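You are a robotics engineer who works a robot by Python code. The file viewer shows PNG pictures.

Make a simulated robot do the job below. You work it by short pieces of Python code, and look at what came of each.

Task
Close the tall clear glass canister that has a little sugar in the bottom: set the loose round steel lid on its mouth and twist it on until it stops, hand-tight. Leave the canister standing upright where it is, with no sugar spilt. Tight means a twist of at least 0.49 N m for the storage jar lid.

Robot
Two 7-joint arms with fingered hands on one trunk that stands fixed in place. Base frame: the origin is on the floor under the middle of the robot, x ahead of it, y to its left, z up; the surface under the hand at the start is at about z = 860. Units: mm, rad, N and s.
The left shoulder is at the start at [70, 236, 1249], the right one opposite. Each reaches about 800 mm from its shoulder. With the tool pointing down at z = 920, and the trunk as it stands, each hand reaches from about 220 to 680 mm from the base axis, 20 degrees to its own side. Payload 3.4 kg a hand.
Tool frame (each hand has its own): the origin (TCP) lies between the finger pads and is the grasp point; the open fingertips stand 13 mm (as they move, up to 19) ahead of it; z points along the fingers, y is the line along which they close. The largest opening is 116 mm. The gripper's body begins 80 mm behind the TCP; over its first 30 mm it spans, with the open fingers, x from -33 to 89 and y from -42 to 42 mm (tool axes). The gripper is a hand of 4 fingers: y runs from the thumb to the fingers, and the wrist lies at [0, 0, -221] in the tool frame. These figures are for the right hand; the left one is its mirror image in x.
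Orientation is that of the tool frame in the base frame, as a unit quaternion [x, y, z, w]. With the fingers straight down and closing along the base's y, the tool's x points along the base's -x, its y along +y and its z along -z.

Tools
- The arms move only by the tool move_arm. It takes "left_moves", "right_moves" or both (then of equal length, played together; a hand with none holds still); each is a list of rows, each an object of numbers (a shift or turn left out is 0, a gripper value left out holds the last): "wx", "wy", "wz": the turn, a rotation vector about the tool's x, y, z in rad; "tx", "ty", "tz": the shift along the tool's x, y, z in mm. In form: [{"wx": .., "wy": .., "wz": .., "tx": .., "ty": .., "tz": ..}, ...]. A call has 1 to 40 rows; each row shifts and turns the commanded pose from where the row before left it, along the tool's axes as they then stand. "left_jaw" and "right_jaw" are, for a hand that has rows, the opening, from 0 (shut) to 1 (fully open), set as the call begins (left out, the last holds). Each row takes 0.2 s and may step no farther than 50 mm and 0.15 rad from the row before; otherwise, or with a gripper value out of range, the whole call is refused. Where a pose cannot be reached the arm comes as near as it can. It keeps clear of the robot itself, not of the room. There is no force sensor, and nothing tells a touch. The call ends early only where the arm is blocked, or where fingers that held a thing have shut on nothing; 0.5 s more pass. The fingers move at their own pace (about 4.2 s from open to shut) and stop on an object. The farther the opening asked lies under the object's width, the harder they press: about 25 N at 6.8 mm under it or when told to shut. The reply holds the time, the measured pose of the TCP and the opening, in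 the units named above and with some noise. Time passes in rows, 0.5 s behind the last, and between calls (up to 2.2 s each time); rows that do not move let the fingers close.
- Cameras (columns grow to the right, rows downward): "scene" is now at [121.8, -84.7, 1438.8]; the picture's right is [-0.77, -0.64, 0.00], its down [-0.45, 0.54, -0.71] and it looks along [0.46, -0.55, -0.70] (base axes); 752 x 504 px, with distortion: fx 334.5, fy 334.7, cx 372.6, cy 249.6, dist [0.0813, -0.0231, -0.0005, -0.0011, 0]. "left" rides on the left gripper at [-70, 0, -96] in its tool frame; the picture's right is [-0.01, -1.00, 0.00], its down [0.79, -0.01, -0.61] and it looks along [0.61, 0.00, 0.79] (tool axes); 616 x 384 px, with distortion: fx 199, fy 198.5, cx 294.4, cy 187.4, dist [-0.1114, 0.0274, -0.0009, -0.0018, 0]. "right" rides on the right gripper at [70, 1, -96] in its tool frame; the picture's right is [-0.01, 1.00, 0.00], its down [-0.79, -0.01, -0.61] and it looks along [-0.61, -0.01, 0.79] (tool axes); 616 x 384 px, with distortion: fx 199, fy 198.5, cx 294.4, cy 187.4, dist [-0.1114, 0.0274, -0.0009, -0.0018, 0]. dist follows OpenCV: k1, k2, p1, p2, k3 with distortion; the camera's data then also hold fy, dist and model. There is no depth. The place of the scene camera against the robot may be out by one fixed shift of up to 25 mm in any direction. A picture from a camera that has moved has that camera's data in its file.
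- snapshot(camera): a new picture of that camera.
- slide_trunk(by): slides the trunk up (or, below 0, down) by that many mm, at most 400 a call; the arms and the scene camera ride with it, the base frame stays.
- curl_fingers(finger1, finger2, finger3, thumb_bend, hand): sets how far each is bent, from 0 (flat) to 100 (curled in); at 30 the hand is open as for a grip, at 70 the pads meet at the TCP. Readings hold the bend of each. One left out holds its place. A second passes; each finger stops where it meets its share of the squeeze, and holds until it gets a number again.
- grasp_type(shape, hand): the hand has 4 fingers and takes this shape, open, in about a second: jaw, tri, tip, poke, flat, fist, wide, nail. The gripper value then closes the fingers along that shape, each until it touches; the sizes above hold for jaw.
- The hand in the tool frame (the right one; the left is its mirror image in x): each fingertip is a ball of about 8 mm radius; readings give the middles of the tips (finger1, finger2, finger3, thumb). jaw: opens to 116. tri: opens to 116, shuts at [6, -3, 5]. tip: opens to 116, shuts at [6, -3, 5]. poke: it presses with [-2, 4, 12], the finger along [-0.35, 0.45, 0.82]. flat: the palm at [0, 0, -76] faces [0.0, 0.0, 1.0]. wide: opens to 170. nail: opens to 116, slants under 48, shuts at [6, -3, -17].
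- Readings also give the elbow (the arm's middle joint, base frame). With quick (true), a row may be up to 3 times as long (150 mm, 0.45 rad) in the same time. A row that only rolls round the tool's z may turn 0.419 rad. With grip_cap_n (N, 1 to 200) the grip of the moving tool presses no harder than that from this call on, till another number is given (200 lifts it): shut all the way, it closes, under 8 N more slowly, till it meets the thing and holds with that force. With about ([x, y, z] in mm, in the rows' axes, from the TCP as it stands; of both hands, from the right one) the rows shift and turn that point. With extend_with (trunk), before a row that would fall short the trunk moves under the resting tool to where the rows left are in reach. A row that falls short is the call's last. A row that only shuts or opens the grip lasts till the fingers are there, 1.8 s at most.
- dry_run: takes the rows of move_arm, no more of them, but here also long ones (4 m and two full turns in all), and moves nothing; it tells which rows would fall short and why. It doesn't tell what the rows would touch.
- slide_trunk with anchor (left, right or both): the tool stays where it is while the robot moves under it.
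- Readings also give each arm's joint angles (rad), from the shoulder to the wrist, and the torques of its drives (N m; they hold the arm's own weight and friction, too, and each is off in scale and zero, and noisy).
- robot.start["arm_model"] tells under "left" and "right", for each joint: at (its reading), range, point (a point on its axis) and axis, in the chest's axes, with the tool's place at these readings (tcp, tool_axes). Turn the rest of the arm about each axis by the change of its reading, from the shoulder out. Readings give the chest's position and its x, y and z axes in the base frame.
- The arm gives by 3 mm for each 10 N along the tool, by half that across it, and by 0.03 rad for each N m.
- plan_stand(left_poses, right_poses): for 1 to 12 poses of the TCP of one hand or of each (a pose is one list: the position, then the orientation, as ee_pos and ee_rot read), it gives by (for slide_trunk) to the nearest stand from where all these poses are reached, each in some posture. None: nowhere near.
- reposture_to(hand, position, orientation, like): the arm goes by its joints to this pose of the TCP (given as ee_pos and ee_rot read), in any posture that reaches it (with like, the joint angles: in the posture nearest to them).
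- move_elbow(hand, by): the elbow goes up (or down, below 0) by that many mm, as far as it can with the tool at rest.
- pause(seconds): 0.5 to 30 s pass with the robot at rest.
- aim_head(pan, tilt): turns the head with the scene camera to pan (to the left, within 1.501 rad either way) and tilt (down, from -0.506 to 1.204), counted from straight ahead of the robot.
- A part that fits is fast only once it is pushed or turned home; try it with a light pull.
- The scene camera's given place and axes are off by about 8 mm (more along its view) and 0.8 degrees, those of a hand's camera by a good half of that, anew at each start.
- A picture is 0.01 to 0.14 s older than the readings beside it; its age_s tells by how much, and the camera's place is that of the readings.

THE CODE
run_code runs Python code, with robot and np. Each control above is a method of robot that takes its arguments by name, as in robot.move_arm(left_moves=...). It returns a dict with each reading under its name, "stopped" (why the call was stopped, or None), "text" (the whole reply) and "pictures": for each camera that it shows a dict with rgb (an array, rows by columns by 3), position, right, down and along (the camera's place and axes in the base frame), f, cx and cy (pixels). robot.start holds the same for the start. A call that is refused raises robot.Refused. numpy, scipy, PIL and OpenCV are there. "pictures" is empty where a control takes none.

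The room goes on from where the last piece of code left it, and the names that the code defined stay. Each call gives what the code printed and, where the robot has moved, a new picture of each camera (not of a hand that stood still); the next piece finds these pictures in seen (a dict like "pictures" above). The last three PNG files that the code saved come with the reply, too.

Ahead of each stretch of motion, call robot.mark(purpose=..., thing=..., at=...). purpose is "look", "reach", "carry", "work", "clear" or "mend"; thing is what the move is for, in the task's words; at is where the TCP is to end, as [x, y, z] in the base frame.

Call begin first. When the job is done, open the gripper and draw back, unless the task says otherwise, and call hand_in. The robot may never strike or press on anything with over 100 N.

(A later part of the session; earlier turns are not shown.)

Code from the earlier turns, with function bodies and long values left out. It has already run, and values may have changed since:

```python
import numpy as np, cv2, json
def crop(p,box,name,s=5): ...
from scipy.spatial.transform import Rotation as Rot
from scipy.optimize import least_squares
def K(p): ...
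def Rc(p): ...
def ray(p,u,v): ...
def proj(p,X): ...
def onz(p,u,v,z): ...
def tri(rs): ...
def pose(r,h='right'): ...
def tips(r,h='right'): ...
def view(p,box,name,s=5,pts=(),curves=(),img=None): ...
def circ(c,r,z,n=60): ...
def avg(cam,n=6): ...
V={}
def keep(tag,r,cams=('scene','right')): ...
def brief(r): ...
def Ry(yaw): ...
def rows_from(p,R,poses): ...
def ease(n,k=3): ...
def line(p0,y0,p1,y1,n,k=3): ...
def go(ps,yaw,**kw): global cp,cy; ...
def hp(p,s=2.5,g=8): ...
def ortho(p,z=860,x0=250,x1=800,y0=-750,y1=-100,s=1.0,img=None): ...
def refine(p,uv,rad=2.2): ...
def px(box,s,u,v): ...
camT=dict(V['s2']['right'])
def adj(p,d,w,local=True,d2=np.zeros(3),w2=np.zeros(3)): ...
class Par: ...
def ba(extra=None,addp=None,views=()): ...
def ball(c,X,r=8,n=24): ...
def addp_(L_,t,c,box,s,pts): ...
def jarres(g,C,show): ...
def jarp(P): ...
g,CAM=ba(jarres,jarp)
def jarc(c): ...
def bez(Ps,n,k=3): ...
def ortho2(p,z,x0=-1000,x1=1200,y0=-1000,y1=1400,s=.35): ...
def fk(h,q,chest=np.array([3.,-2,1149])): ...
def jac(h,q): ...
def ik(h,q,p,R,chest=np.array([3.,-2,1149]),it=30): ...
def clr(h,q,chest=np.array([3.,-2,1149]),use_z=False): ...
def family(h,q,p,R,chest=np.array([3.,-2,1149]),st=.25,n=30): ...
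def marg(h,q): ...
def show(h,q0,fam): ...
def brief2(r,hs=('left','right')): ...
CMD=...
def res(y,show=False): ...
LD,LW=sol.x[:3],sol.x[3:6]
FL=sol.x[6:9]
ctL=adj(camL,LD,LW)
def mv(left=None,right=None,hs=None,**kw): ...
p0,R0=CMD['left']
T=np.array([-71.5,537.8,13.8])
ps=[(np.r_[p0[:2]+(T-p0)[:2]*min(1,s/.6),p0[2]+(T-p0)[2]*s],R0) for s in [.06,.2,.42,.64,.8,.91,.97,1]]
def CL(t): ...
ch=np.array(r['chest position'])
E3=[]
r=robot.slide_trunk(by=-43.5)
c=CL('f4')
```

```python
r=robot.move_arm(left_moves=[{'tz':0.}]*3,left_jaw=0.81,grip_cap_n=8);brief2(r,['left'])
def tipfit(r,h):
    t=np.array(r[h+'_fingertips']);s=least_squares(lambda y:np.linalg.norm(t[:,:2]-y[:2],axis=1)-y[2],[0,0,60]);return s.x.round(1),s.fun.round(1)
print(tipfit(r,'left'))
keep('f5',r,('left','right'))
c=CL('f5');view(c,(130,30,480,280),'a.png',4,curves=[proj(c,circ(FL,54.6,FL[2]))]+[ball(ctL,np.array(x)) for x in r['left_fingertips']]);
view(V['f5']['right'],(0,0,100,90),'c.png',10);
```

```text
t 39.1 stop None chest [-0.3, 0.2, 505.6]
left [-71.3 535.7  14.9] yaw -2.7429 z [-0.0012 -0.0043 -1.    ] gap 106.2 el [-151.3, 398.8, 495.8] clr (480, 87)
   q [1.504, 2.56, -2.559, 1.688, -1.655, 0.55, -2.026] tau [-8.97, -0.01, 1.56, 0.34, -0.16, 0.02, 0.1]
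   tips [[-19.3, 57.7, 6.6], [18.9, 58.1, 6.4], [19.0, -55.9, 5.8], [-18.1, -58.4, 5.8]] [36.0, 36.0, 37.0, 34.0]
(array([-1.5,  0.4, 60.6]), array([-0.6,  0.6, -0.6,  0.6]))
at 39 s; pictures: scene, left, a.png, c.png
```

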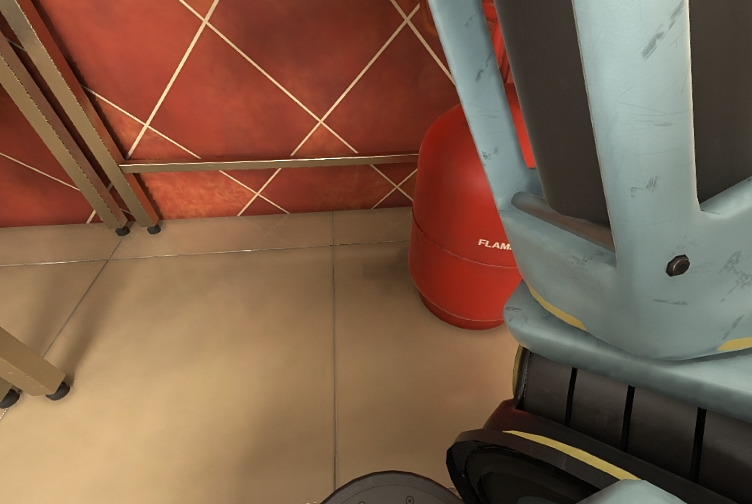

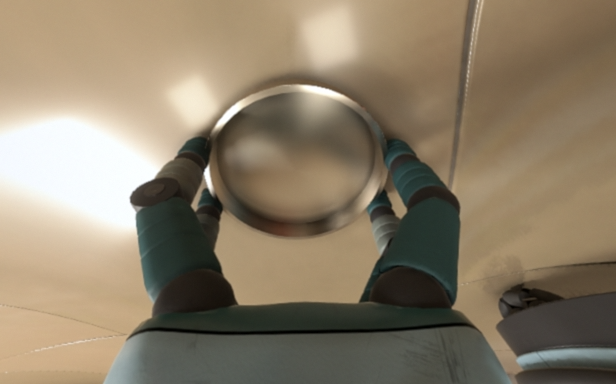

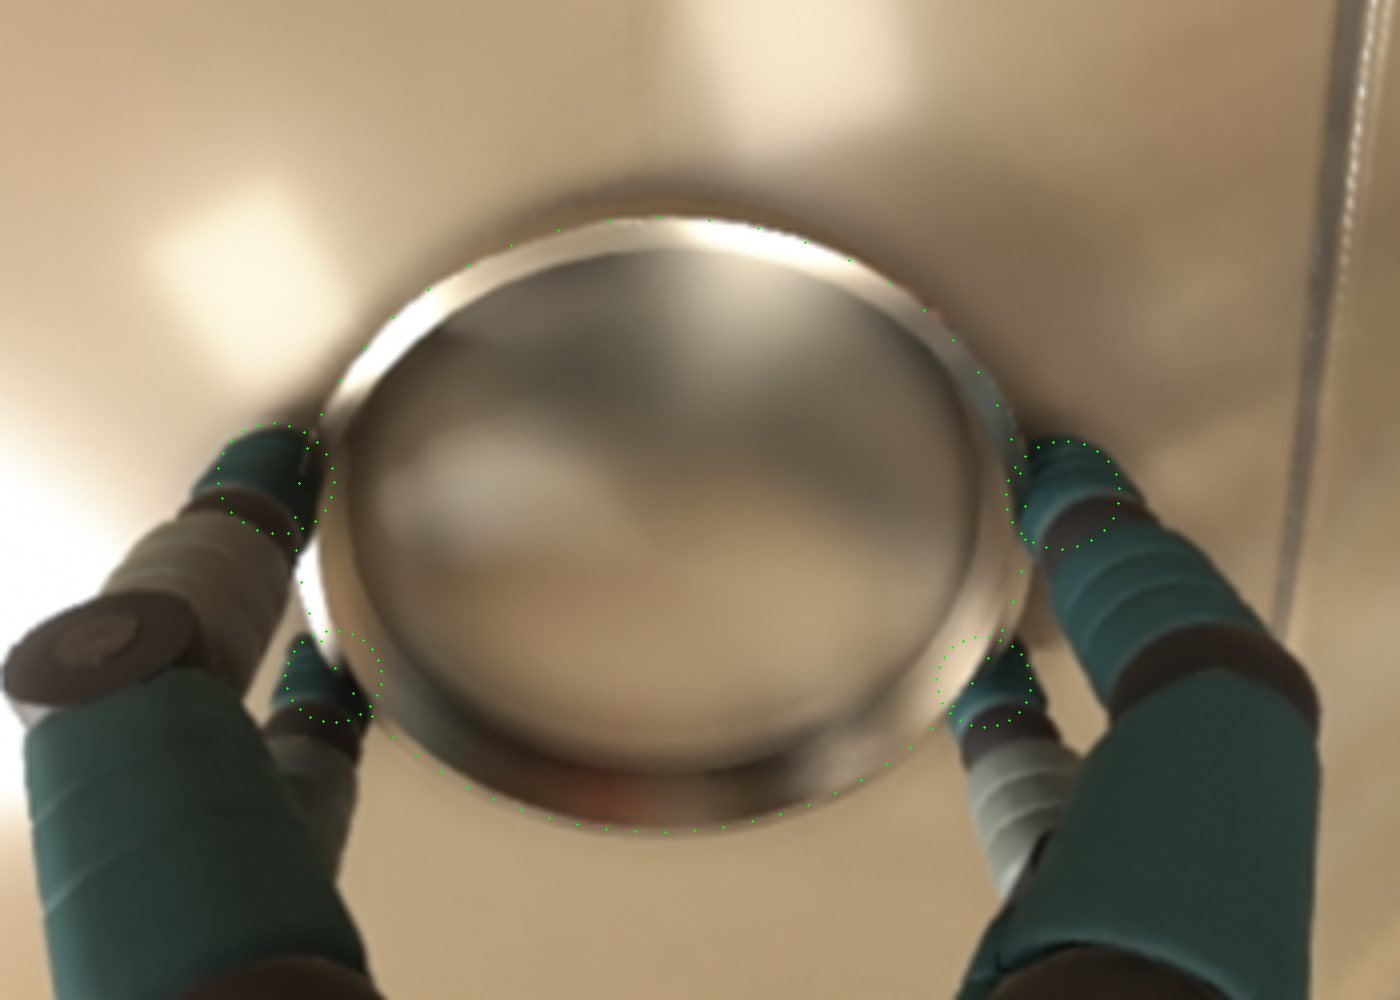

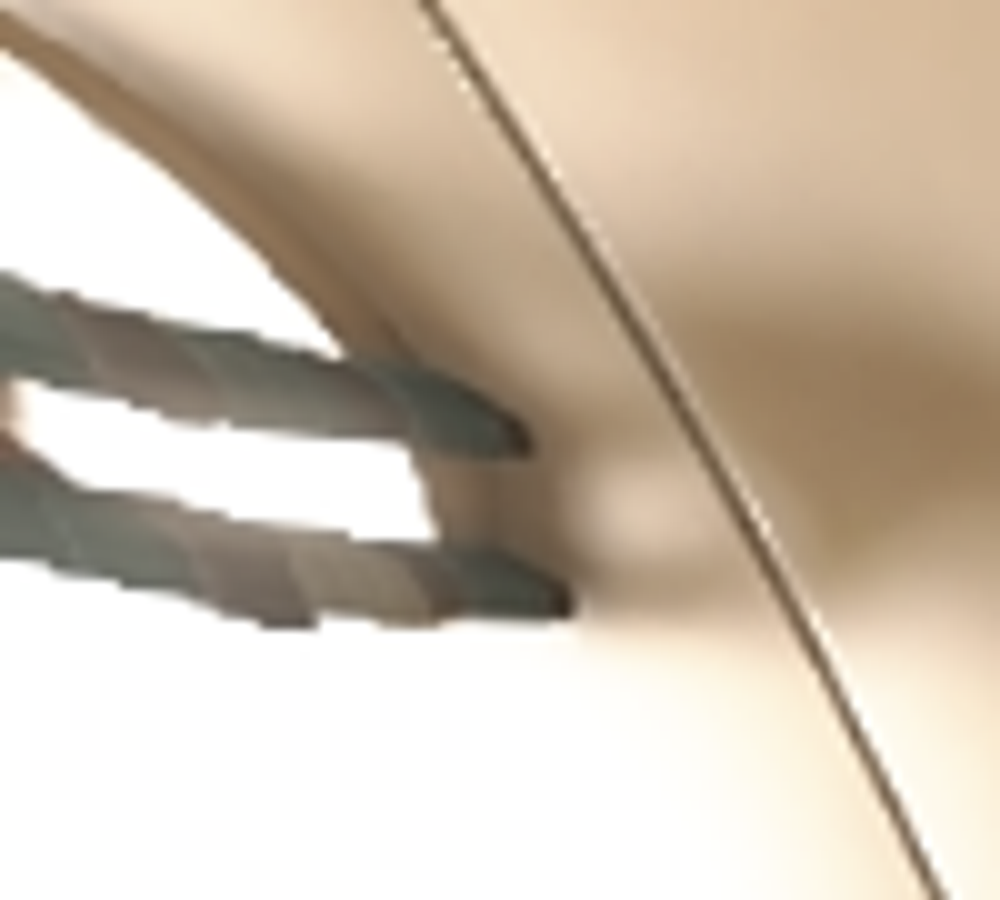

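```python
p0,R0=CMD['left']
robot.mark(purpose='mend',thing='round steel lid',at=[380,30,1050])
r=mv(left=[(p0+[0,0,z],R0) for z in(2,5,9,14,19,23,25)])
print(tipfit(r,'left'))
keep('f6',r,('left','right'))
c=CL('f6');view(c,(130,30,480,280),'a.png',4,curves=[proj(CL('f5'),circ(FL,54.6,FL[2]))]+[ball(ctL,np.array(x)) for x in r['left_fingertips']]);
view(V['f6']['right'],(0,0,100,90),'c.png',10);
```

```text
t 41.7 stop None chest [0.3, 1.0, 504.3]
left [-70.1 535.   39.4] yaw -2.7409 z [-8.0e-04 -6.3e-03 -1.0e+00] gap 105.9 el [-126.5, 421.8, 538.2] clr (481, 86)
   q [1.279, 2.45, -2.532, 1.772, -1.468, 0.415, -2.042] tau [-9.74, 1.76, 1.59, -0.62, -0.08, 0.01, 0.04]
   tips [[-18.5, 57.8, 6.6], [18.6, 56.9, 5.7], [19.0, -55.9, 5.8], [-18.1, -58.4, 5.8]] [36.0, 36.0, 37.0, 34.0]
(array([-2.4,  0.1, 60.2]), array([-0.3,  0.3, -0.3,  0.3]))
at 42 s; pictures: scene, left, a.png, c.png
```

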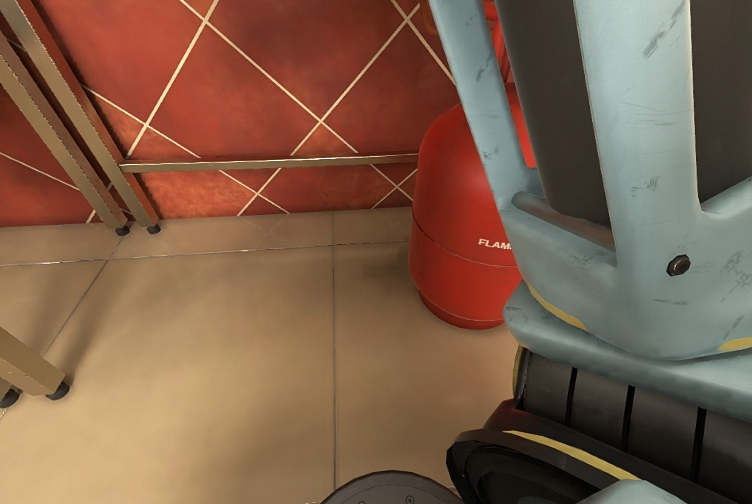

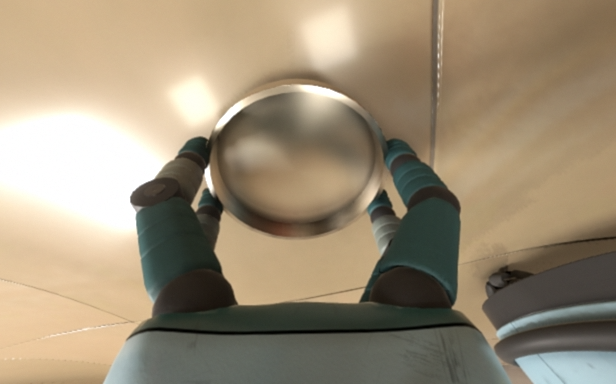

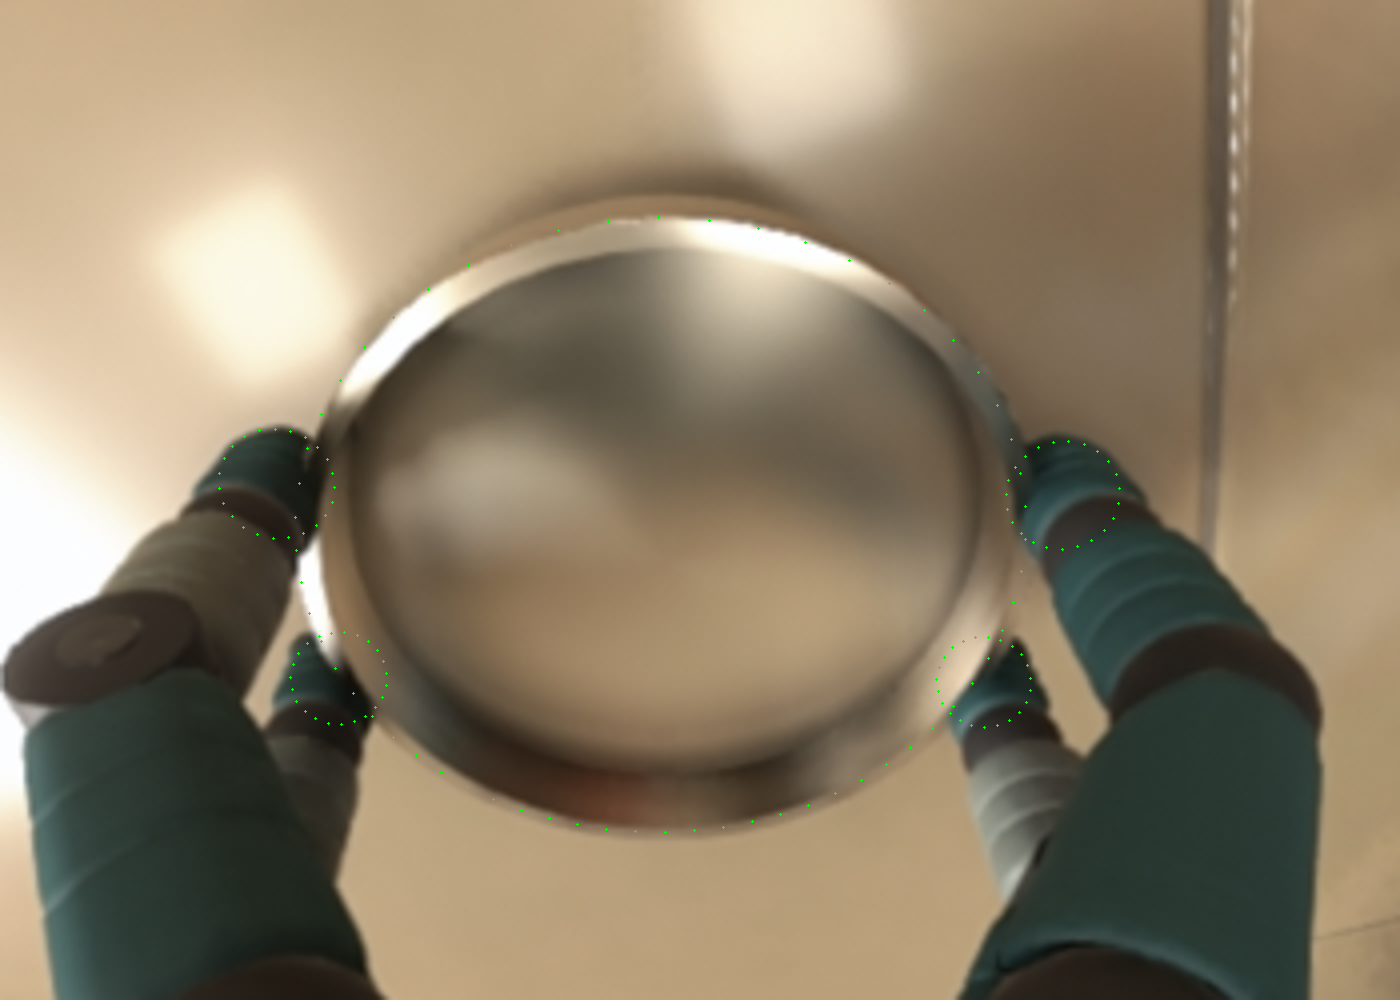

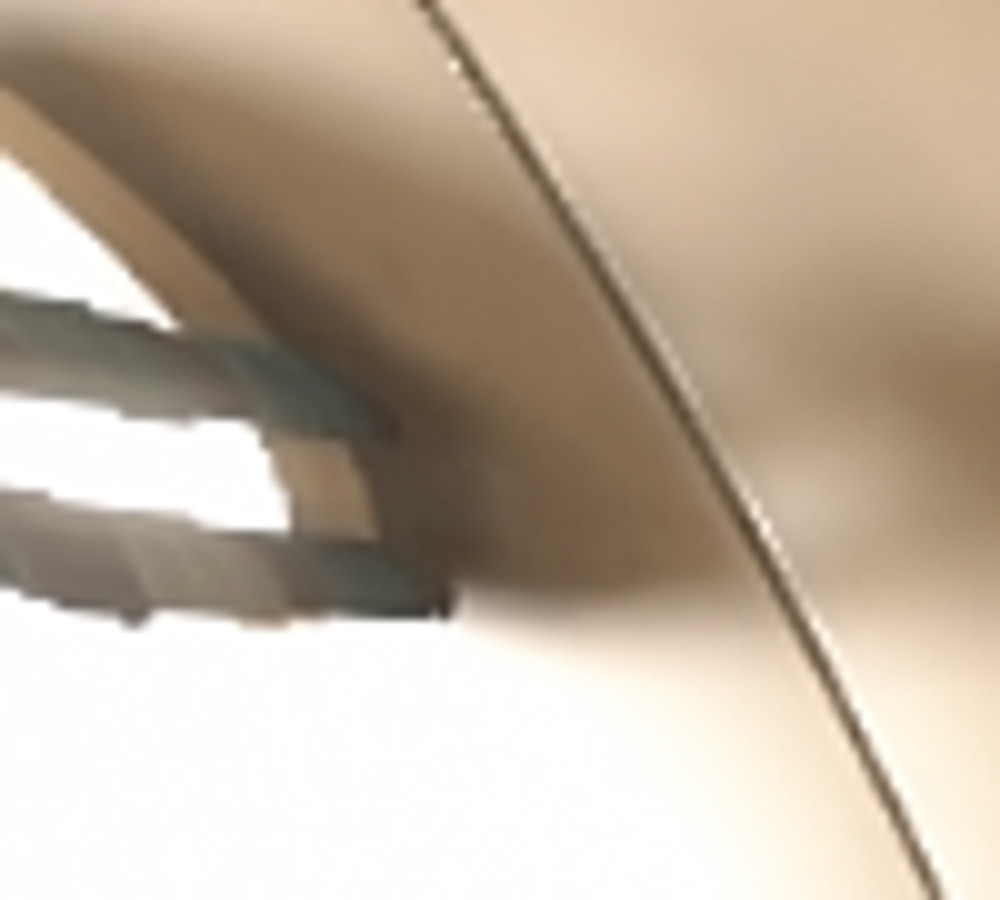

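```python
r=robot.slide_trunk(by=400);brief2(r)
for h in CMD: CMD[h]=(CMD[h][0]+[0,0,400],CMD[h][1])
print(tipfit(r,'left'))
ch=np.array(r['chest position']);qL=np.array(r['left_joint angles']);qR=np.array(r['right_joint angles'])
for yd in(-40,140):
    Ru=Rot.from_rotvec([0,0,np.radians(yd)])
    for seed in([.9,.5,-1.2,1.6,-1.3,-1.8,-1.5],[.9,.5,-1.2,1.6,-1.3,-1.8,1.5],[.9,.5,-1.2,1.6,1.8,1.8,-1.5],[.9,.5,-1.2,1.6,1.8,1.8,1.5]):
        f=family('left',seed,np.array([380,20,ch[2]-10]),Ru,ch,st=.4)
        print(yd,seed)
        for q in f: print('   ',q.round(2),(fk('left',q,ch)[2][3]-ch).round(),marg('left',q).round(2))
```

```text
t 47.0 stop None chest [0.3, 0.7, 904.3]
left [-70.6 534.8 437.6] yaw -2.7429 z [-0.0027 -0.0067 -1.    ] gap 105.9 el [-129.0, 423.1, 937.5] clr (480, 86)
   q [1.285, 2.445, -2.539, 1.768, -1.468, 0.41, -2.04] tau [-9.89, 2.72, 1.98, -0.1, -0.05, -0.02, -0.01]
   tips [[-18.5, 57.8, 6.6], [18.6, 56.9, 5.7], [19.0, -55.9, 5.8], [-18.1, -58.4, 5.8]] [36.0, 36.0, 37.0, 34.0]
right [375.8  32.6 883.1] yaw 0.8736 z [ 0.0017 -0.0036 -1.    ] gap 116.0 el [204.1, -214.5, 1145.0] clr (87, 557)
   q [2.707, 0.009, -2.189, 1.553, -0.37, 1.349, -1.454] tau [8.69, 4.14, 3.49, -4.47, 0.01, -0.48, 0.02]
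   tips [[19.1, 66.5, 5.1], [-19.1, 66.1, 5.6], [-19.2, -66.2, 5.0], [19.4, -65.6, 4.7]] [30.0, 30.0, 30.0, 25.0]
(array([-2.4,  0.1, 60.2]), array([-0.3,  0.3, -0.3,  0.3]))
-40 [0.9, 0.5, -1.2, 1.6, -1.3, -1.8, -1.5]
    [ 1.21  0.29 -1.89  1.59 -1.96 -1.97 -2.31] [ 316.  289. -105.] 0.04
    [ 1.    0.33 -1.66  1.59 -2.12 -1.81 -2.22] [ 292.  299. -146.] 0.2
    [ 0.8   0.32 -1.42  1.59 -2.3  -1.67 -2.12] [ 264.  297. -183.] 0.34
    [ 0.61  0.27 -1.19  1.59 -2.48 -1.55 -1.99] [ 231.  285. -216.] 0.38
    [ 0.43  0.18 -0.98  1.59 -2.68 -1.45 -1.84] [ 197.  263. -241.] 0.18
-40 [0.9, 0.5, -1.2, 1.6, -1.3, -1.8, 1.5]
-40 [0.9, 0.5, -1.2, 1.6, 1.8, 1.8, -1.5]
    [ 1.18  0.3  -1.86  1.59  1.16  1.94  0.84] [ 313.  291. -111.] 0.07
    [ 0.97  0.33 -1.62  1.59  0.99  1.78  0.93] [ 288.  299. -152.] 0.22
    [ 0.77  0.32 -1.38  1.59  0.82  1.65  1.04] [ 259.  296. -189.] 0.36
    [ 0.58  0.26 -1.16  1.59  0.63  1.53  1.17] [ 226.  282. -220.] 0.48
    [ 0.41  0.16 -0.95  1.59  0.42  1.44  1.33] [ 192.  259. -244.] 0.56
    [ 0.26  0.03 -0.76  1.59  0.2   1.39  1.5 ] [ 158.  227. -259.] 0.43
    [ 0.14 -0.12 -0.58  1.59 -0.03  1.37  1.68] [ 128.  188. -264.] 0.28
    [ 0.04 -0.3  -0.42  1.59 -0.26  1.4   1.87] [ 103.  145. -256.] 0.1
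-40 [0.9, 0.5, -1.2, 1.6, 1.8, 1.8, 1.5]
    [ 1.19  0.29 -1.88  1.59  1.18  1.96  0.84] [ 315.  290. -107.] 0.05
    [ 0.99  0.33 -1.64  1.59  1.01  1.8   0.92] [ 291.  299. -148.] 0.21
    [ 0.79  0.32 -1.41  1.59  0.84  1.66  1.03] [ 262.  297. -185.] 0.35
    [ 0.6   0.27 -1.18  1.59  0.65  1.54  1.16] [ 229.  284. -218.] 0.47
    [ 0.42  0.17 -0.97  1.59  0.45  1.45  1.31] [ 195.  261. -243.] 0.56
    [ 0.27  0.05 -0.77  1.59  0.23  1.39  1.48] [ 161.  230. -258.] 0.45
    [ 0.15 -0.11 -0.6   1.59 -0.01  1.37  1.66] [ 131.  192. -264.] 0.29
    [ 0.05 -0.28 -0.44  1.59 -0.24  1.39  1.85] [ 105.  149. -258.] 0.12
140 [0.9, 0.5, -1.2, 1.6, -1.3, -1.8, -1.5]
    [ 1.17  0.3  -1.85  1.59 -1.99 -1.93  0.85] [ 312.  292. -113.] 0.07
    [ 0.97  0.33 -1.61  1.59 -2.16 -1.78  0.94] [ 287.  299. -153.] 0.23
    [ 0.76  0.31 -1.38  1.59 -2.33 -1.64  1.05] [ 258.  296. -190.] 0.37
    [ 0.57  0.26 -1.15  1.59 -2.52 -1.53  1.18] [ 225.  282. -221.] 0.34
    [ 0.4   0.16 -0.94  1.59 -2.73 -1.44  1.33] [ 190.  258. -245.] 0.14
140 [0.9, 0.5, -1.2, 1.6, -1.3, -1.8, 1.5]
    [ 1.21  0.29 -1.9   1.59 -1.95 -1.97  0.83] [ 317.  289. -104.] 0.04
    [ 1.01  0.33 -1.66  1.59 -2.12 -1.81  0.92] [ 293.  299. -145.] 0.2
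    [ 0.81  0.32 -1.42  1.59 -2.29 -1.67  1.02] [ 264.  297. -183.] 0.34
    [ 0.61  0.27 -1.2   1.59 -2.48 -1.55  1.15] [ 232.  285. -215.] 0.38
    [ 0.44  0.18 -0.98  1.59 -2.68 -1.45  1.3 ] [ 197.  264. -241.] 0.18
140 [0.9, 0.5, -1.2, 1.6, 1.8, 1.8, -1.5]
    [ 1.19  0.29 -1.88  1.59  1.17  1.95 -2.3 ] [ 315.  290. -108.] 0.05
    [ 0.99  0.33 -1.64  1.59  1.01  1.8  -2.22] [ 291.  299. -149.] 0.21
    [ 0.79  0.32 -1.4   1.59  0.83  1.66 -2.11] [ 261.  297. -186.] 0.35
    [ 0.6   0.26 -1.18  1.59  0.65  1.54 -1.98] [ 229.  284. -218.] 0.47
    [ 0.42  0.17 -0.96  1.59  0.44  1.45 -1.83] [ 194.  261. -243.] 0.56
    [ 0.27  0.04 -0.77  1.59  0.22  1.39 -1.66] [ 161.  230. -259.] 0.45
    [ 0.14 -0.11 -0.6   1.59 -0.01  1.37 -1.48] [ 130.  192. -264.] 0.29
    [ 0.04 -0.29 -0.44  1.59 -0.24  1.39 -1.29] [ 105.  149. -257.] 0.11
140 [0.9, 0.5, -1.2, 1.6, 1.8, 1.8, 1.5]
at 47 s; pictures: scene, right, left
```

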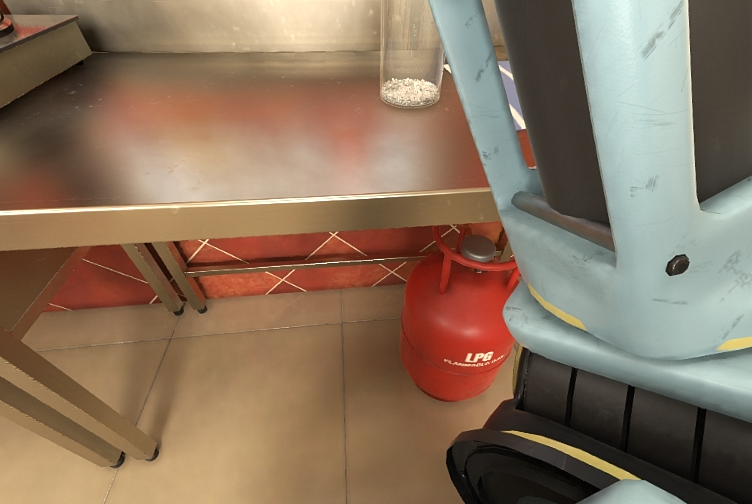

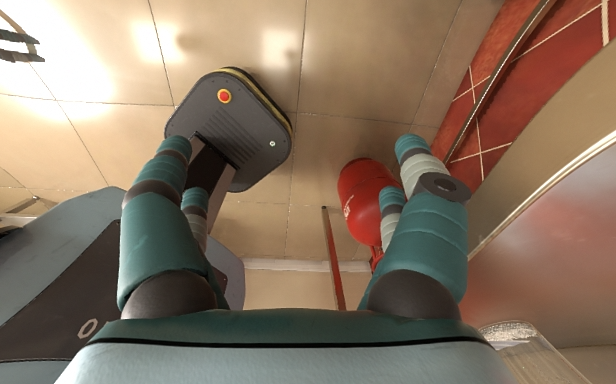

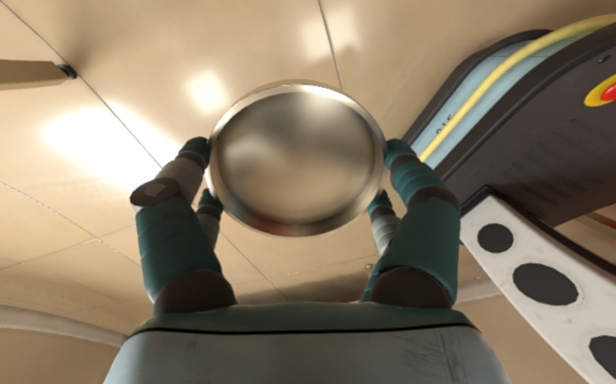

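```python
p0,R0=CMD['left'];Ru=Rot.from_rotvec([0,0,np.radians(-40)])
yx=(np.degrees(np.pi+.4)+320)/2;ax=np.array([np.cos(np.radians(yx)),np.sin(np.radians(yx)),0])
print(Rot.from_rotvec(ax*np.pi/2).apply([0,0,-1]),(Rot.from_rotvec(ax*np.pi)*R0*Ru.inv()).magnitude())
N=40;Z=ch[2]
W=bez([p0+[0,0,221],[130,400,Z-290],[400,330,Z-300],[375,30,Z-255]],N,5)
e=ease(N,5);a=np.r_[np.zeros(9),ease(31,5)]
psL=[]
for w,s in zip(W,a):
    R=Rot.from_rotvec(ax*np.pi*s)*R0;psL.append((w+R.apply([0,0,221]),R))
pr,Rr=CMD['right'];psR=[(pr+[0,0,65*s],Rr) for s in np.r_[np.zeros(10),ease(15,4),np.ones(15)]]
q=qL.copy()
for i,(p,R) in enumerate(psL):
    q,er=ik('left',q,p,R,ch)
    if i%3==0:print(i,p.round(),q.round(2),round(er,4),clr('left',q,ch),np.linalg.norm(p-psR[i][0]).round())
print(psL[-1][0],psR[-1][0],max(np.linalg.norm([x['tx'],x['ty'],x['tz']]) for x in rows_from(p0,R0,psL)))
print(robot.dry_run(left_moves=rows_from(p0,R0,psL),right_moves=rows_from(pr,Rr,psR))['text'])
```

```text
[ 9.88910244e-01 -1.48514407e-01  1.11022302e-16] 1.0496877733052163e-15
0 [-67. 535. 437.] [ 1.27  2.43 -2.54  1.78 -1.5   0.39 -1.99] 0.0 (480, 85) 808.0
3 [-37. 516. 431.] [ 1.22  2.33 -2.55  1.87 -1.74  0.32 -1.64] 0.0 (480, 77) 783.0
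6 [ 14. 485. 422.] [ 1.34  2.33 -2.57  1.99 -2.11  0.48 -1.26] 0.0 (480, 74) 744.0
9 [ 71. 454. 414.] [ 1.42  2.2  -2.57  2.07 -2.31  0.55 -0.93] 0.0461 (480, 75) 704.0
12 [169. 417. 414.] [ 1.33  1.88 -2.57  2.11 -2.78  0.39 -0.19] 0.0057 (480, 89) 651.0
15 [290. 375. 439.] [ 1.84  2.07 -2.57  2.17 -2.86  0.38 -0.22] 0.2666 (418, 98) 590.0
18 [395. 332. 489.] [ 2.21  2.49 -2.57  2.23 -2.86  0.37 -0.69] 0.4376 (411, 149) 532.0
21 [475. 288. 557.] [ 2.49  2.57 -2.57  2.31 -2.86  0.29 -0.93] 0.5934 (350, 153) 476.0
24 [525. 242. 634.] [ 2.73  2.57 -2.57  2.51 -2.86  0.19 -1.47] 1.1531 (303, 158) 410.0
27 [541. 194. 712.] [ 2.83  2.57 -2.57  2.51 -2.53 -0.23 -2.44] 1.8026 (334, 156) 334.0
30 [522. 145. 782.] [ 1.38  0.62 -2.27  1.78 -1.19 -1.85 -1.84] 0.0 (110, 216) 252.0
33 [472.  95. 835.] [ 1.32  0.47 -2.15  1.69 -1.45 -2.01 -2.03] 0.0002 (109, 256) 165.0
36 [407.  49. 865.] [ 1.19  0.36 -1.96  1.6  -1.84 -2.01 -2.22] 0.0001 (123, 278) 95.0
39 [375.  30. 870.] [ 1.16  0.3  -1.92  1.56 -2.   -2.01 -2.3 ] 0.0 (132, 283) 81.0
[375.   30.  870.3] [375.   30.  951.5] 44.26663829641737
left hand would fall short: row 14, 15, 16, 17, 18, 19, 20, 21, 22, 23, 24, 25, 26, 27, 28, 29, 30, 31, 32, 33, 34, 35, 36, 37, 38, 39, 40 (row 14: joint 3, 5 at its end (1 is at the shoulder); short by 10.0 mm and 0.035 rad; another posture of the arm reaches the last pose; with extend_with the robot looks for a place from which the rows are in reach)
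left fingertips at the last pose, as now bent (base frame): [[396.0, 84.0, 879.0], [425.0, 60.0, 879.0], [353.0, -27.0, 879.0], [322.0, -4.0, 879.0]]
right fingertips at the last pose, as now bent (base frame): [[439.0, 5.0, 945.0], [414.0, -24.0, 945.0], [313.0, 60.0, 944.0], [338.0, 90.0, 944.0]]
at 47 s; pictures: scene
```

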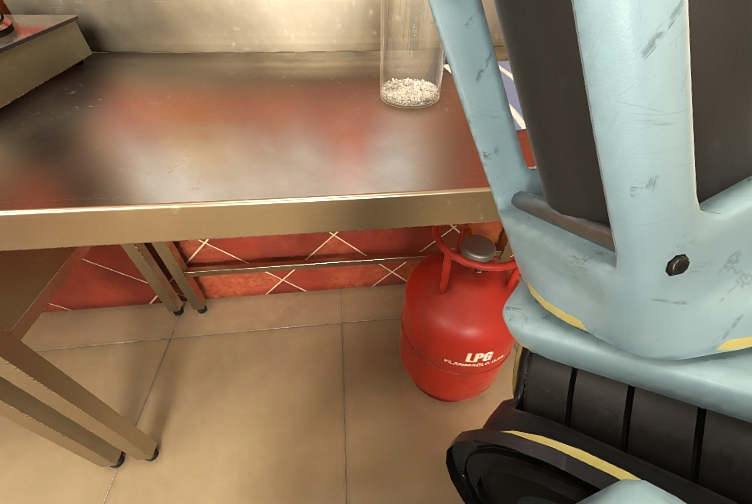

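```python
Tg=np.array([375,30,Z-34])
def leg(q):
    p,R,P,A=fk('left',q,ch);return round(min(np.linalg.norm((X-[120,675,0])[:2])-a-25 for X,a in((p,75),(P[5],60),(p+R.apply([-80,0,-105]),30),(P[3],78))))
cands={}
for name,yd,seed in(('A',-40,[.7,.3,-1.3,1.59,-2.4,-1.6,-2.05]),('B',140,[.6,.26,-1.18,1.59,.65,1.54,-1.98]),('C',-40,[.6,.26,-1.18,1.59,.65,1.54,1.16])):
    Ru=Rot.from_rotvec([0,0,np.radians(yd)]);qT,_=ik('left',seed,Tg,Ru,ch)
    for bump in(0,1):
        b=np.array([-.25,-.3,.05,.3,0,0,0])*bump
        Q=[qL+(qT-qL)*s+b*4*s*(1-s) for s in ease(38,4)]
        Ps=[fk('left',q,ch)[:2] for q in Q];d0=p0-fk('left',qL,ch)[0];dR=(R0*fk('left',qL,ch)[1].inv()).as_rotvec()
        Ps=[(p+d0*(1-s),Rot.from_rotvec(dR*(1-s))*R) for (p,R),s in zip(Ps,ease(38,4))]
        rw=rows_from(p0,R0,Ps);cands[name,bump]=(Ps,Q)
        print(name,bump,'max step',max(np.linalg.norm([x['tx'],x['ty'],x['tz']]) for x in rw).round(),max(np.linalg.norm([x['wx'],x['wy'],x['wz']]) for x in rw).round(3),'leg',min(leg(q) for q in Q),'clr',np.min([clr('left',q,ch) for q in Q],0))
        print('   ',[tuple(int(v) for v in p) for p,R in Ps[::4]])
        print('   ',robot.dry_run(left_moves=rw,right_moves=rows_from(pr,Rr,psR[2:]))['text'].split('\n')[0][:250])
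```

```text
A 0 max step 42.0 0.116 leg -44 clr [ 88 -78]
    [(-63, 544, 438), (41, 606, 447), (197, 613, 460), (345, 544, 481), (452, 420, 517), (504, 276, 575), (505, 149, 653), (469, 64, 741), (419, 28, 820), (378, 29, 867)]
    every row is in reach
A 1 max step 46.0 0.135 leg 42 clr [94 10]
    [(-61, 541, 438), (68, 543, 434), (208, 443, 420), (297, 286, 436), (341, 135, 498), (361, 29, 594), (369, -19, 697), (374, -23, 783), (375, 0, 842), (375, 27, 868)]
    every row is in reach
B 0 max step 35.0 0.132 leg 15 clr [100 -17]
    [(-65, 539, 438), (4, 545, 444), (98, 508, 446), (183, 425, 452), (248, 311, 478), (288, 188, 532), (309, 85, 617), (325, 21, 719), (347, 8, 814), (372, 27, 867)]
    every row is in reach
B 1 max step 36.0 0.103 leg 65 clr [100  31]
    [(-63, 536, 438), (22, 488, 439), (84, 366, 440), (105, 226, 472), (112, 106, 539), (129, 23, 627), (167, -19, 717), (227, -28, 794), (303, -7, 846), (369, 26, 869)]
    every row is in reach
C 0 max step 35.0 0.161 leg 9 clr [132 -24]
    [(-65, 539, 438), (4, 545, 444), (98, 508, 446), (183, 425, 452), (248, 311, 478), (288, 189, 532), (310, 85, 617), (325, 21, 719), (347, 8, 814), (372, 27, 867)]
    every row is in reach
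C 1 max step 36.0 0.131 leg 65 clr [132  31]
    [(-63, 536, 438), (22, 488, 439), (84, 366, 440), (105, 227, 472), (112, 107, 539), (129, 23, 627), (167, -19, 717), (227, -28, 793), (303, -7, 846), (369, 26, 869)]
    left hand would fall short: row 25, 26, 27, 28, 29, 30, 31, 32, 33, 34, 35, 36, 37, 38 (row 25: the arm would meet the robot's body; short by 19.0 mm and 0.087 rad; another posture of the arm reaches the last pose; with extend_with the robot looks fo
at 47 s; pictures: scene
```

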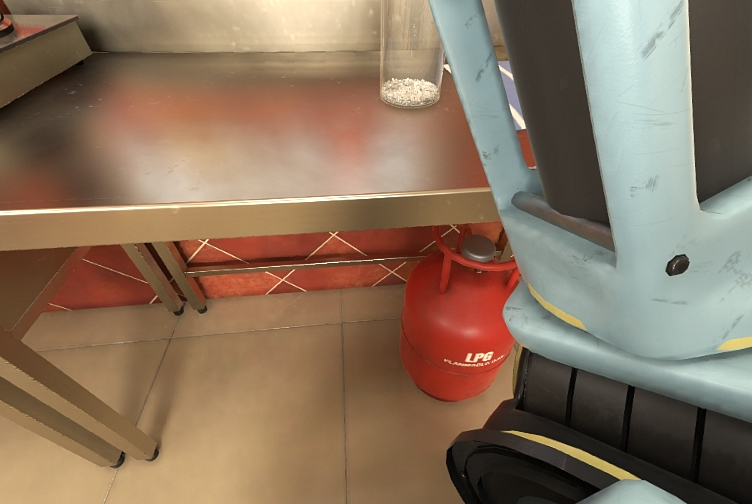

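```python
Ru=Rot.from_rotvec([0,0,np.radians(-40)]);qT,_=ik('left',[.7,.3,-1.3,1.59,-2.4,-1.6,-2.05],Tg,Ru,ch)
b=np.array([-.25,-.3,.05,.3,0,0,0]);e=ease(40,5)
Q=[qL+(qT-qL)*s+b*(3.4*s*(1-s)+.45*12.2*s*(1-s)**4) for s in e]
Ps=[fk('left',q,ch)[:2] for q in Q];Ps=[(p+d0*(1-s),Rot.from_rotvec(dR*(1-s))*R) for (p,R),s in zip(Ps,e)]
rw=rows_from(p0,R0,Ps);ms=max(np.linalg.norm([x['tx'],x['ty'],x['tz']]) for x in rw);mw=max(np.linalg.norm([x['wx'],x['wy'],x['wz']]) for x in rw)
print(ms,mw,min(leg(q) for q in Q),np.min([clr('left',q,ch) for q in Q],0),[tuple(int(v) for v in p) for p,R in Ps[::4]])
d=robot.dry_run(left_moves=rw,right_moves=rows_from(pr,Rr,psR));print(d['text'])
if 'every row' in d['text'] and ms<50 and mw<.15 and min(leg(q) for q in Q)>45:
    robot.mark(purpose='mend',thing='round steel lid',at=Tg.round().tolist())
    r=mv(left=Ps,right=psR);print([k for k in r if 'reach' in k]);print(tipfit(r,'left'))
    keep('h0',r,('left','right'))
    view(V['h0']['left'],(130,30,480,280),'a.png',4,curves=[proj(CL('f5'),circ(FL,54.6,FL[2]))])
    view(V['h0']['right'],(130,0,480,280),'b.png',4)
```

```text
44.85911985818092 0.14979712842779816 65 [91 31] [(-60, 538, 438), (58, 497, 429), (174, 374, 414), (255, 246, 433), (316, 136, 486), (358, 52, 567), (380, 1, 660), (386, -15, 750), (383, -4, 820), (377, 20, 862)]
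every row is in reach
left fingertips at the last pose, as now bent (base frame): [[397.0, 84.0, 879.0], [426.0, 60.0, 879.0], [353.0, -26.0, 879.0], [323.0, -4.0, 879.0]]
right fingertips at the last pose, as now bent (base frame): [[439.0, 5.0, 945.0], [414.0, -24.0, 945.0], [313.0, 60.0, 944.0], [338.0, 90.0, 944.0]]
t 56.4 stop None chest [2.1, 1.6, 905.7]
left [376.   28.3 872.4] yaw -0.6979 z [2.0e-04 6.3e-03 1.0e+00] gap 106.6 el [264.0, 301.9, 722.5] clr (135, 263)
   q [0.806, 0.347, -1.487, 1.581, -2.295, -1.745, -2.138] tau [9.22, -1.52, 2.74, 3.36, -0.16, 0.04, 0.02]
   tips [[-18.5, 57.8, 6.6], [18.6, 56.9, 5.7], [19.0, -55.9, 5.8], [-18.5, -58.2, 6.0]] [36.0, 36.0, 37.0, 33.0]
right [376.7  31.9 948.4] yaw 0.8736 z [ 0.0017 -0.0036 -1.    ] gap 116.0 el [213.0, -223.8, 1143.6] clr (74, 555)
   q [2.655, 0.045, -2.037, 1.361, -0.456, 1.585, -1.403] tau [8.42, 4.01, 4.41, -4.41, 0.01, -0.42, 0.02]
   tips [[19.1, 66.5, 5.1], [-19.1, 66.1, 5.6], [-19.2, -66.2, 5.0], [19.4, -65.6, 4.7]] [30.0, 30.0, 30.0, 25.0]
[]
(array([-2.3,  0.1, 60.2]), array([-0.3,  0.3, -0.3,  0.3]))
at 56 s; pictures: scene, right, left, a.png, b.png
```

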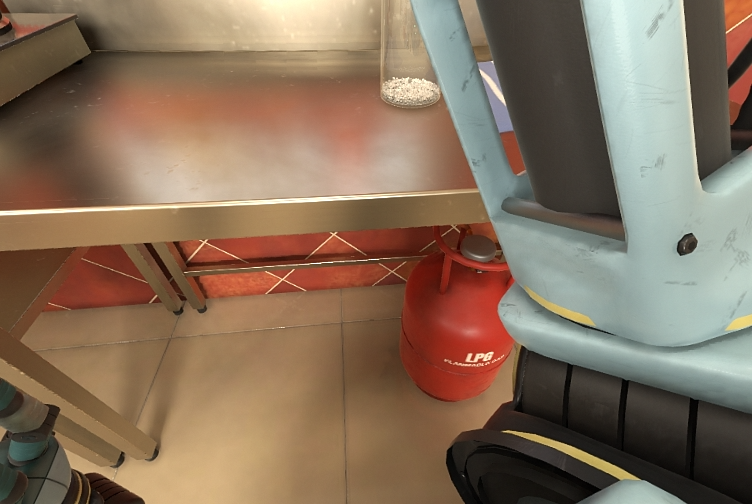

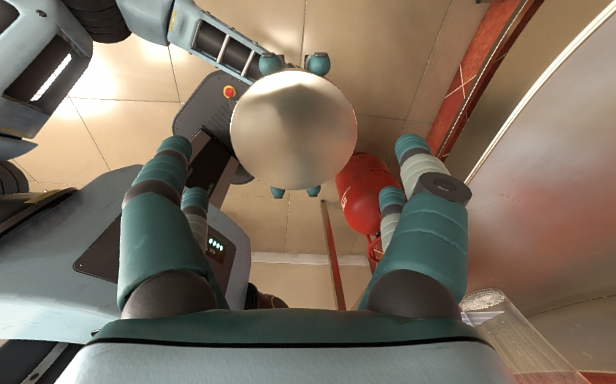

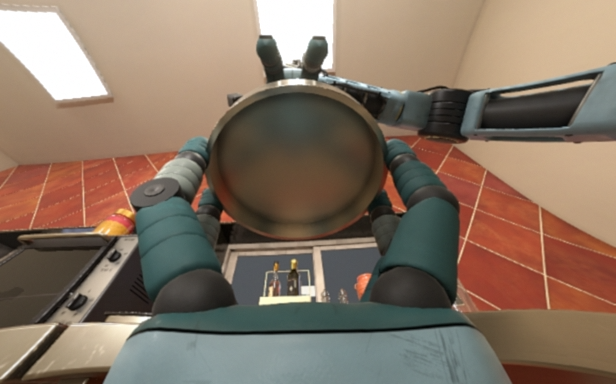

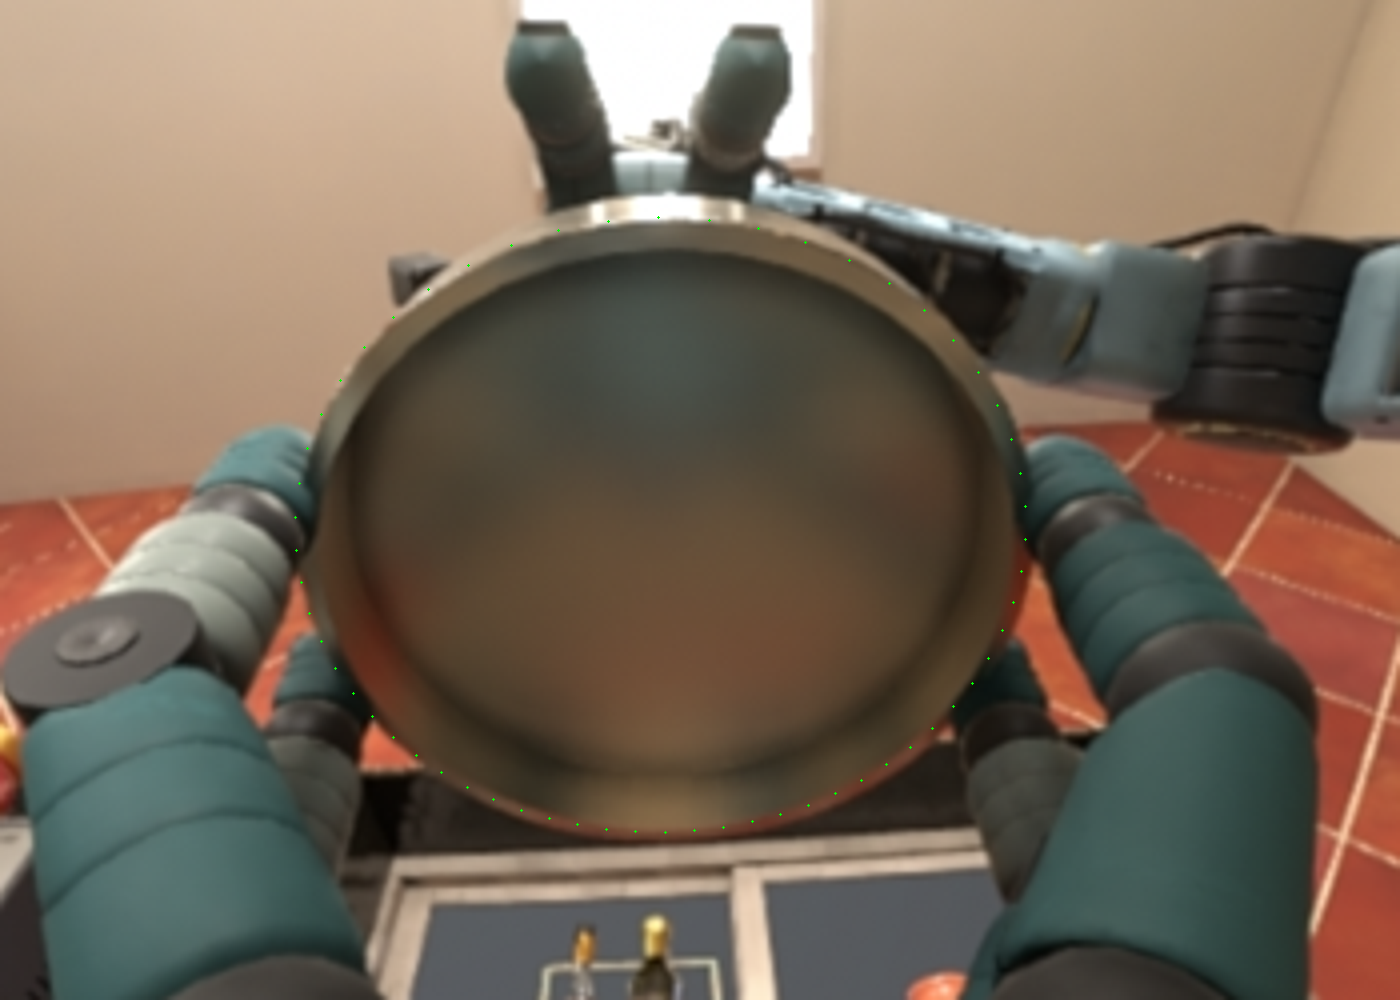

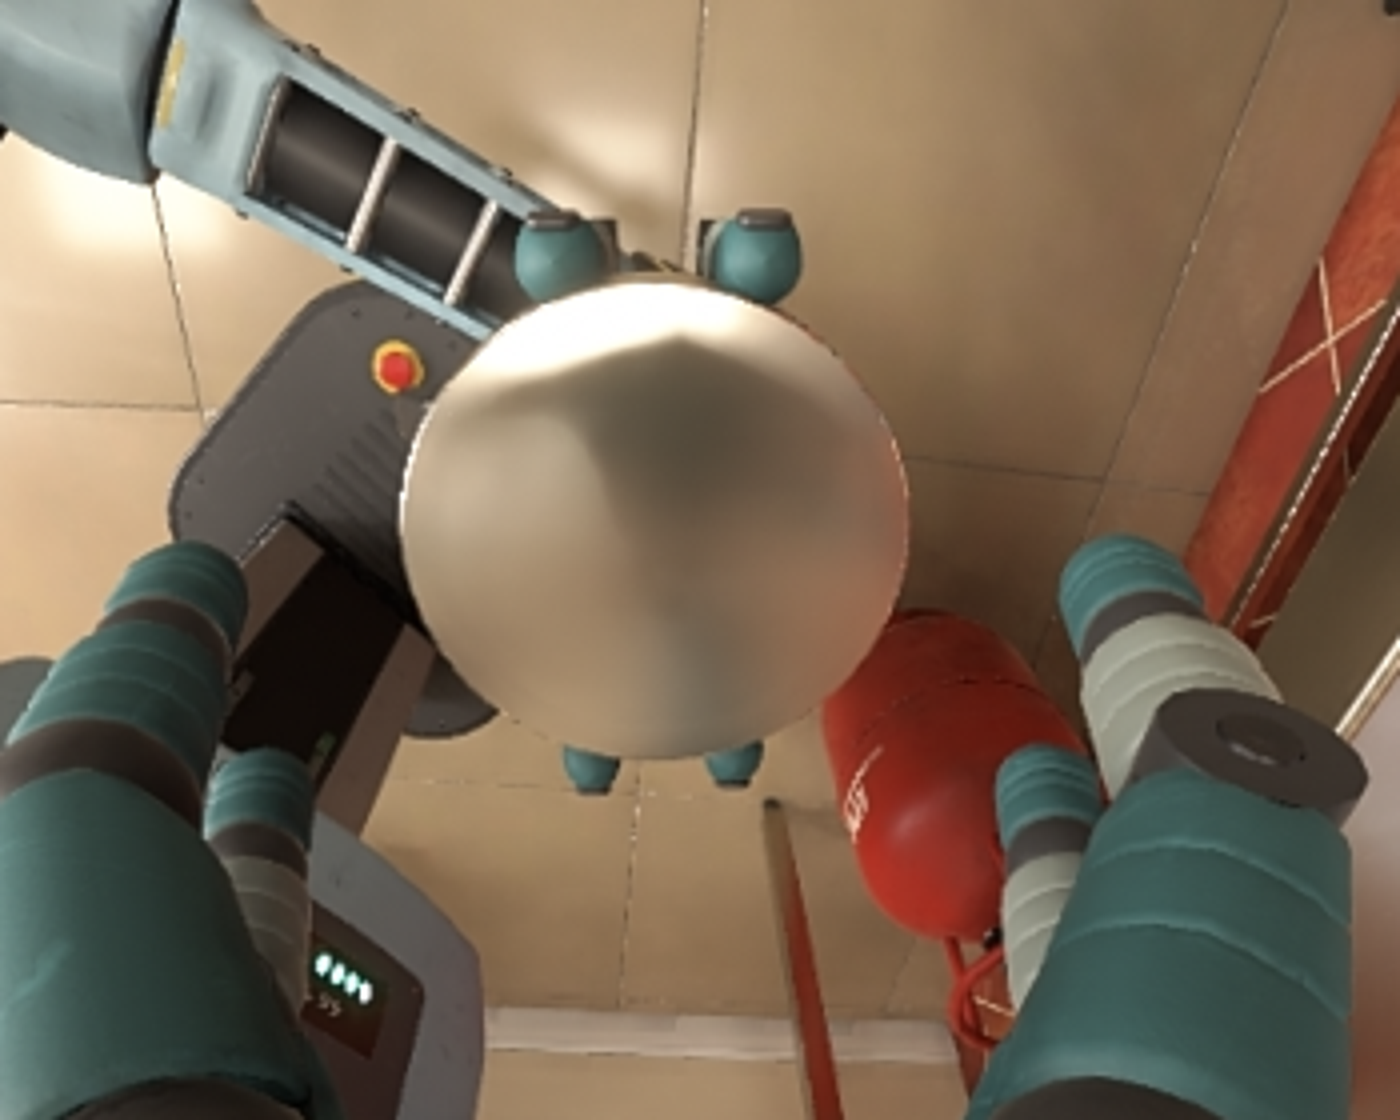

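```python
ctR=adj(camT,g['rightd'],g['rightw'])
def fitlid(ct,E_,R_,z0=0):
    s=least_squares(lambda y:[np.linalg.norm(onz(ct,*q,y[2])[:2]-y[:2])-R_ for _,_,q in E_],[0,0,z0]);return s.x.round(1),s.fun.round(1)
E4=[];addp_(E4,'h0','right',(130,0),4,[(400,510),(909,515),(660,281),(660,759),(500,712),(825,697),(472,360),(835,352)])
for R_ in(54,54.6):print('lid top in right tool',R_,*fitlid(ctR,E4,R_,60))
E5=[];addp_(E5,'h0','left',(130,30),4,[(660,221),(660,840),(301,570),(1033,570),(500,805),(850,795),(470,268),(870,268)])
for R_ in(54,54.6):print('lid rim in left tool',R_,*fitlid(ctL,E5,R_,0))
E6=[];addp_(E6,'s4','right',(130,30),4,[(290,565),(1025,545),(660,205),(660,831),(440,268),(885,268),(450,780),(880,772)])
for R_ in(54,54.6):print('first grip',R_,*fitlid(ctR,E6,R_,0))
pR_,RR_=pose(r);TLr=RR_.inv().apply(tips(r,'left')-pR_);print(TLr.round(1),TLr.mean(0))
# near tips triangulated by their known spacing
for z in(66,68,70,72,74):
    a=onz(ctR,*px((130,0),4,560,259),z);b_=onz(ctR,*px((130,0),4,759,259),z);a2=onz(ctR,*px((130,0),4,592,761),z);b2=onz(ctR,*px((130,0),4,734,756),z)
    print(z,a.round(1),b_.round(1),a2.round(1),b2.round(1))
view(V['h0']['right'],(220,40,370,210),'a.png',7,curves=[ball(ctR,x) for x in TLr])
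pL_,RL_=pose(r,'left');TRl=RL_.inv().apply(tips(r)-pL_)
view(V['h0']['left'],(230,20,360,110),'b.png',7,curves=[ball(ctL,x) for x in TRl]);
```

```text
lid top in right tool 54 [-2.9  0.2 62.6] [ 0.2  0.2  0.2 -0.2  0.5 -0.3 -0.7  0.2]
lid top in right tool 54.6 [-3.7  0.2 64.4] [ 0.2  0.2  0.2 -0.3  0.5 -0.3 -0.7  0.2]
lid rim in left tool 54 [-1.6  0.1 -2. ] [-0.2  0.5  0.   0.1 -0.3 -0.3  0.1  0.1]
lid rim in left tool 54.6 [-0.8  0.1 -0.9] [-0.2  0.5  0.   0.1 -0.3 -0.3  0.1  0.1]
first grip 54 [-0.8  0.8 -0.2] [ 0.3 -0.1 -0.1 -0.6 -0.3  0.2  0.2  0.5]
first grip 54.6 [-1.6  0.8  0.8] [ 0.3 -0.1 -0.1 -0.6 -0.3  0.2  0.2  0.5]
[[ 54.8 -17.   69.6]
 [ 53.8  20.1  70.5]
 [-59.   20.5  70. ]
 [-61.2 -17.   69.8]] [-2.91121363  1.6475285  69.9867329 ]
66 [ 54.8 -16.1  66. ] [54.5 19.7 66. ] [-59.7 -16.9  66. ] [-58.5  19.9  66. ]
68 [ 54.7 -16.3  68. ] [54.4 19.9 68. ] [-61.2 -17.1  68. ] [-60.1  20.1  68. ]
70 [ 54.5 -16.5  70. ] [54.2 20.2 70. ] [-62.8 -17.4  70. ] [-61.6  20.3  70. ]
72 [ 54.4 -16.7  72. ] [54.1 20.4 72. ] [-64.4 -17.6  72. ] [-63.1  20.6  72. ]
74 [ 54.2 -16.9  74. ] [53.9 20.6 74. ] [-65.9 -17.8  74. ] [-64.7  20.8  74. ]
at 56 s; pictures: a.png, b.png
```

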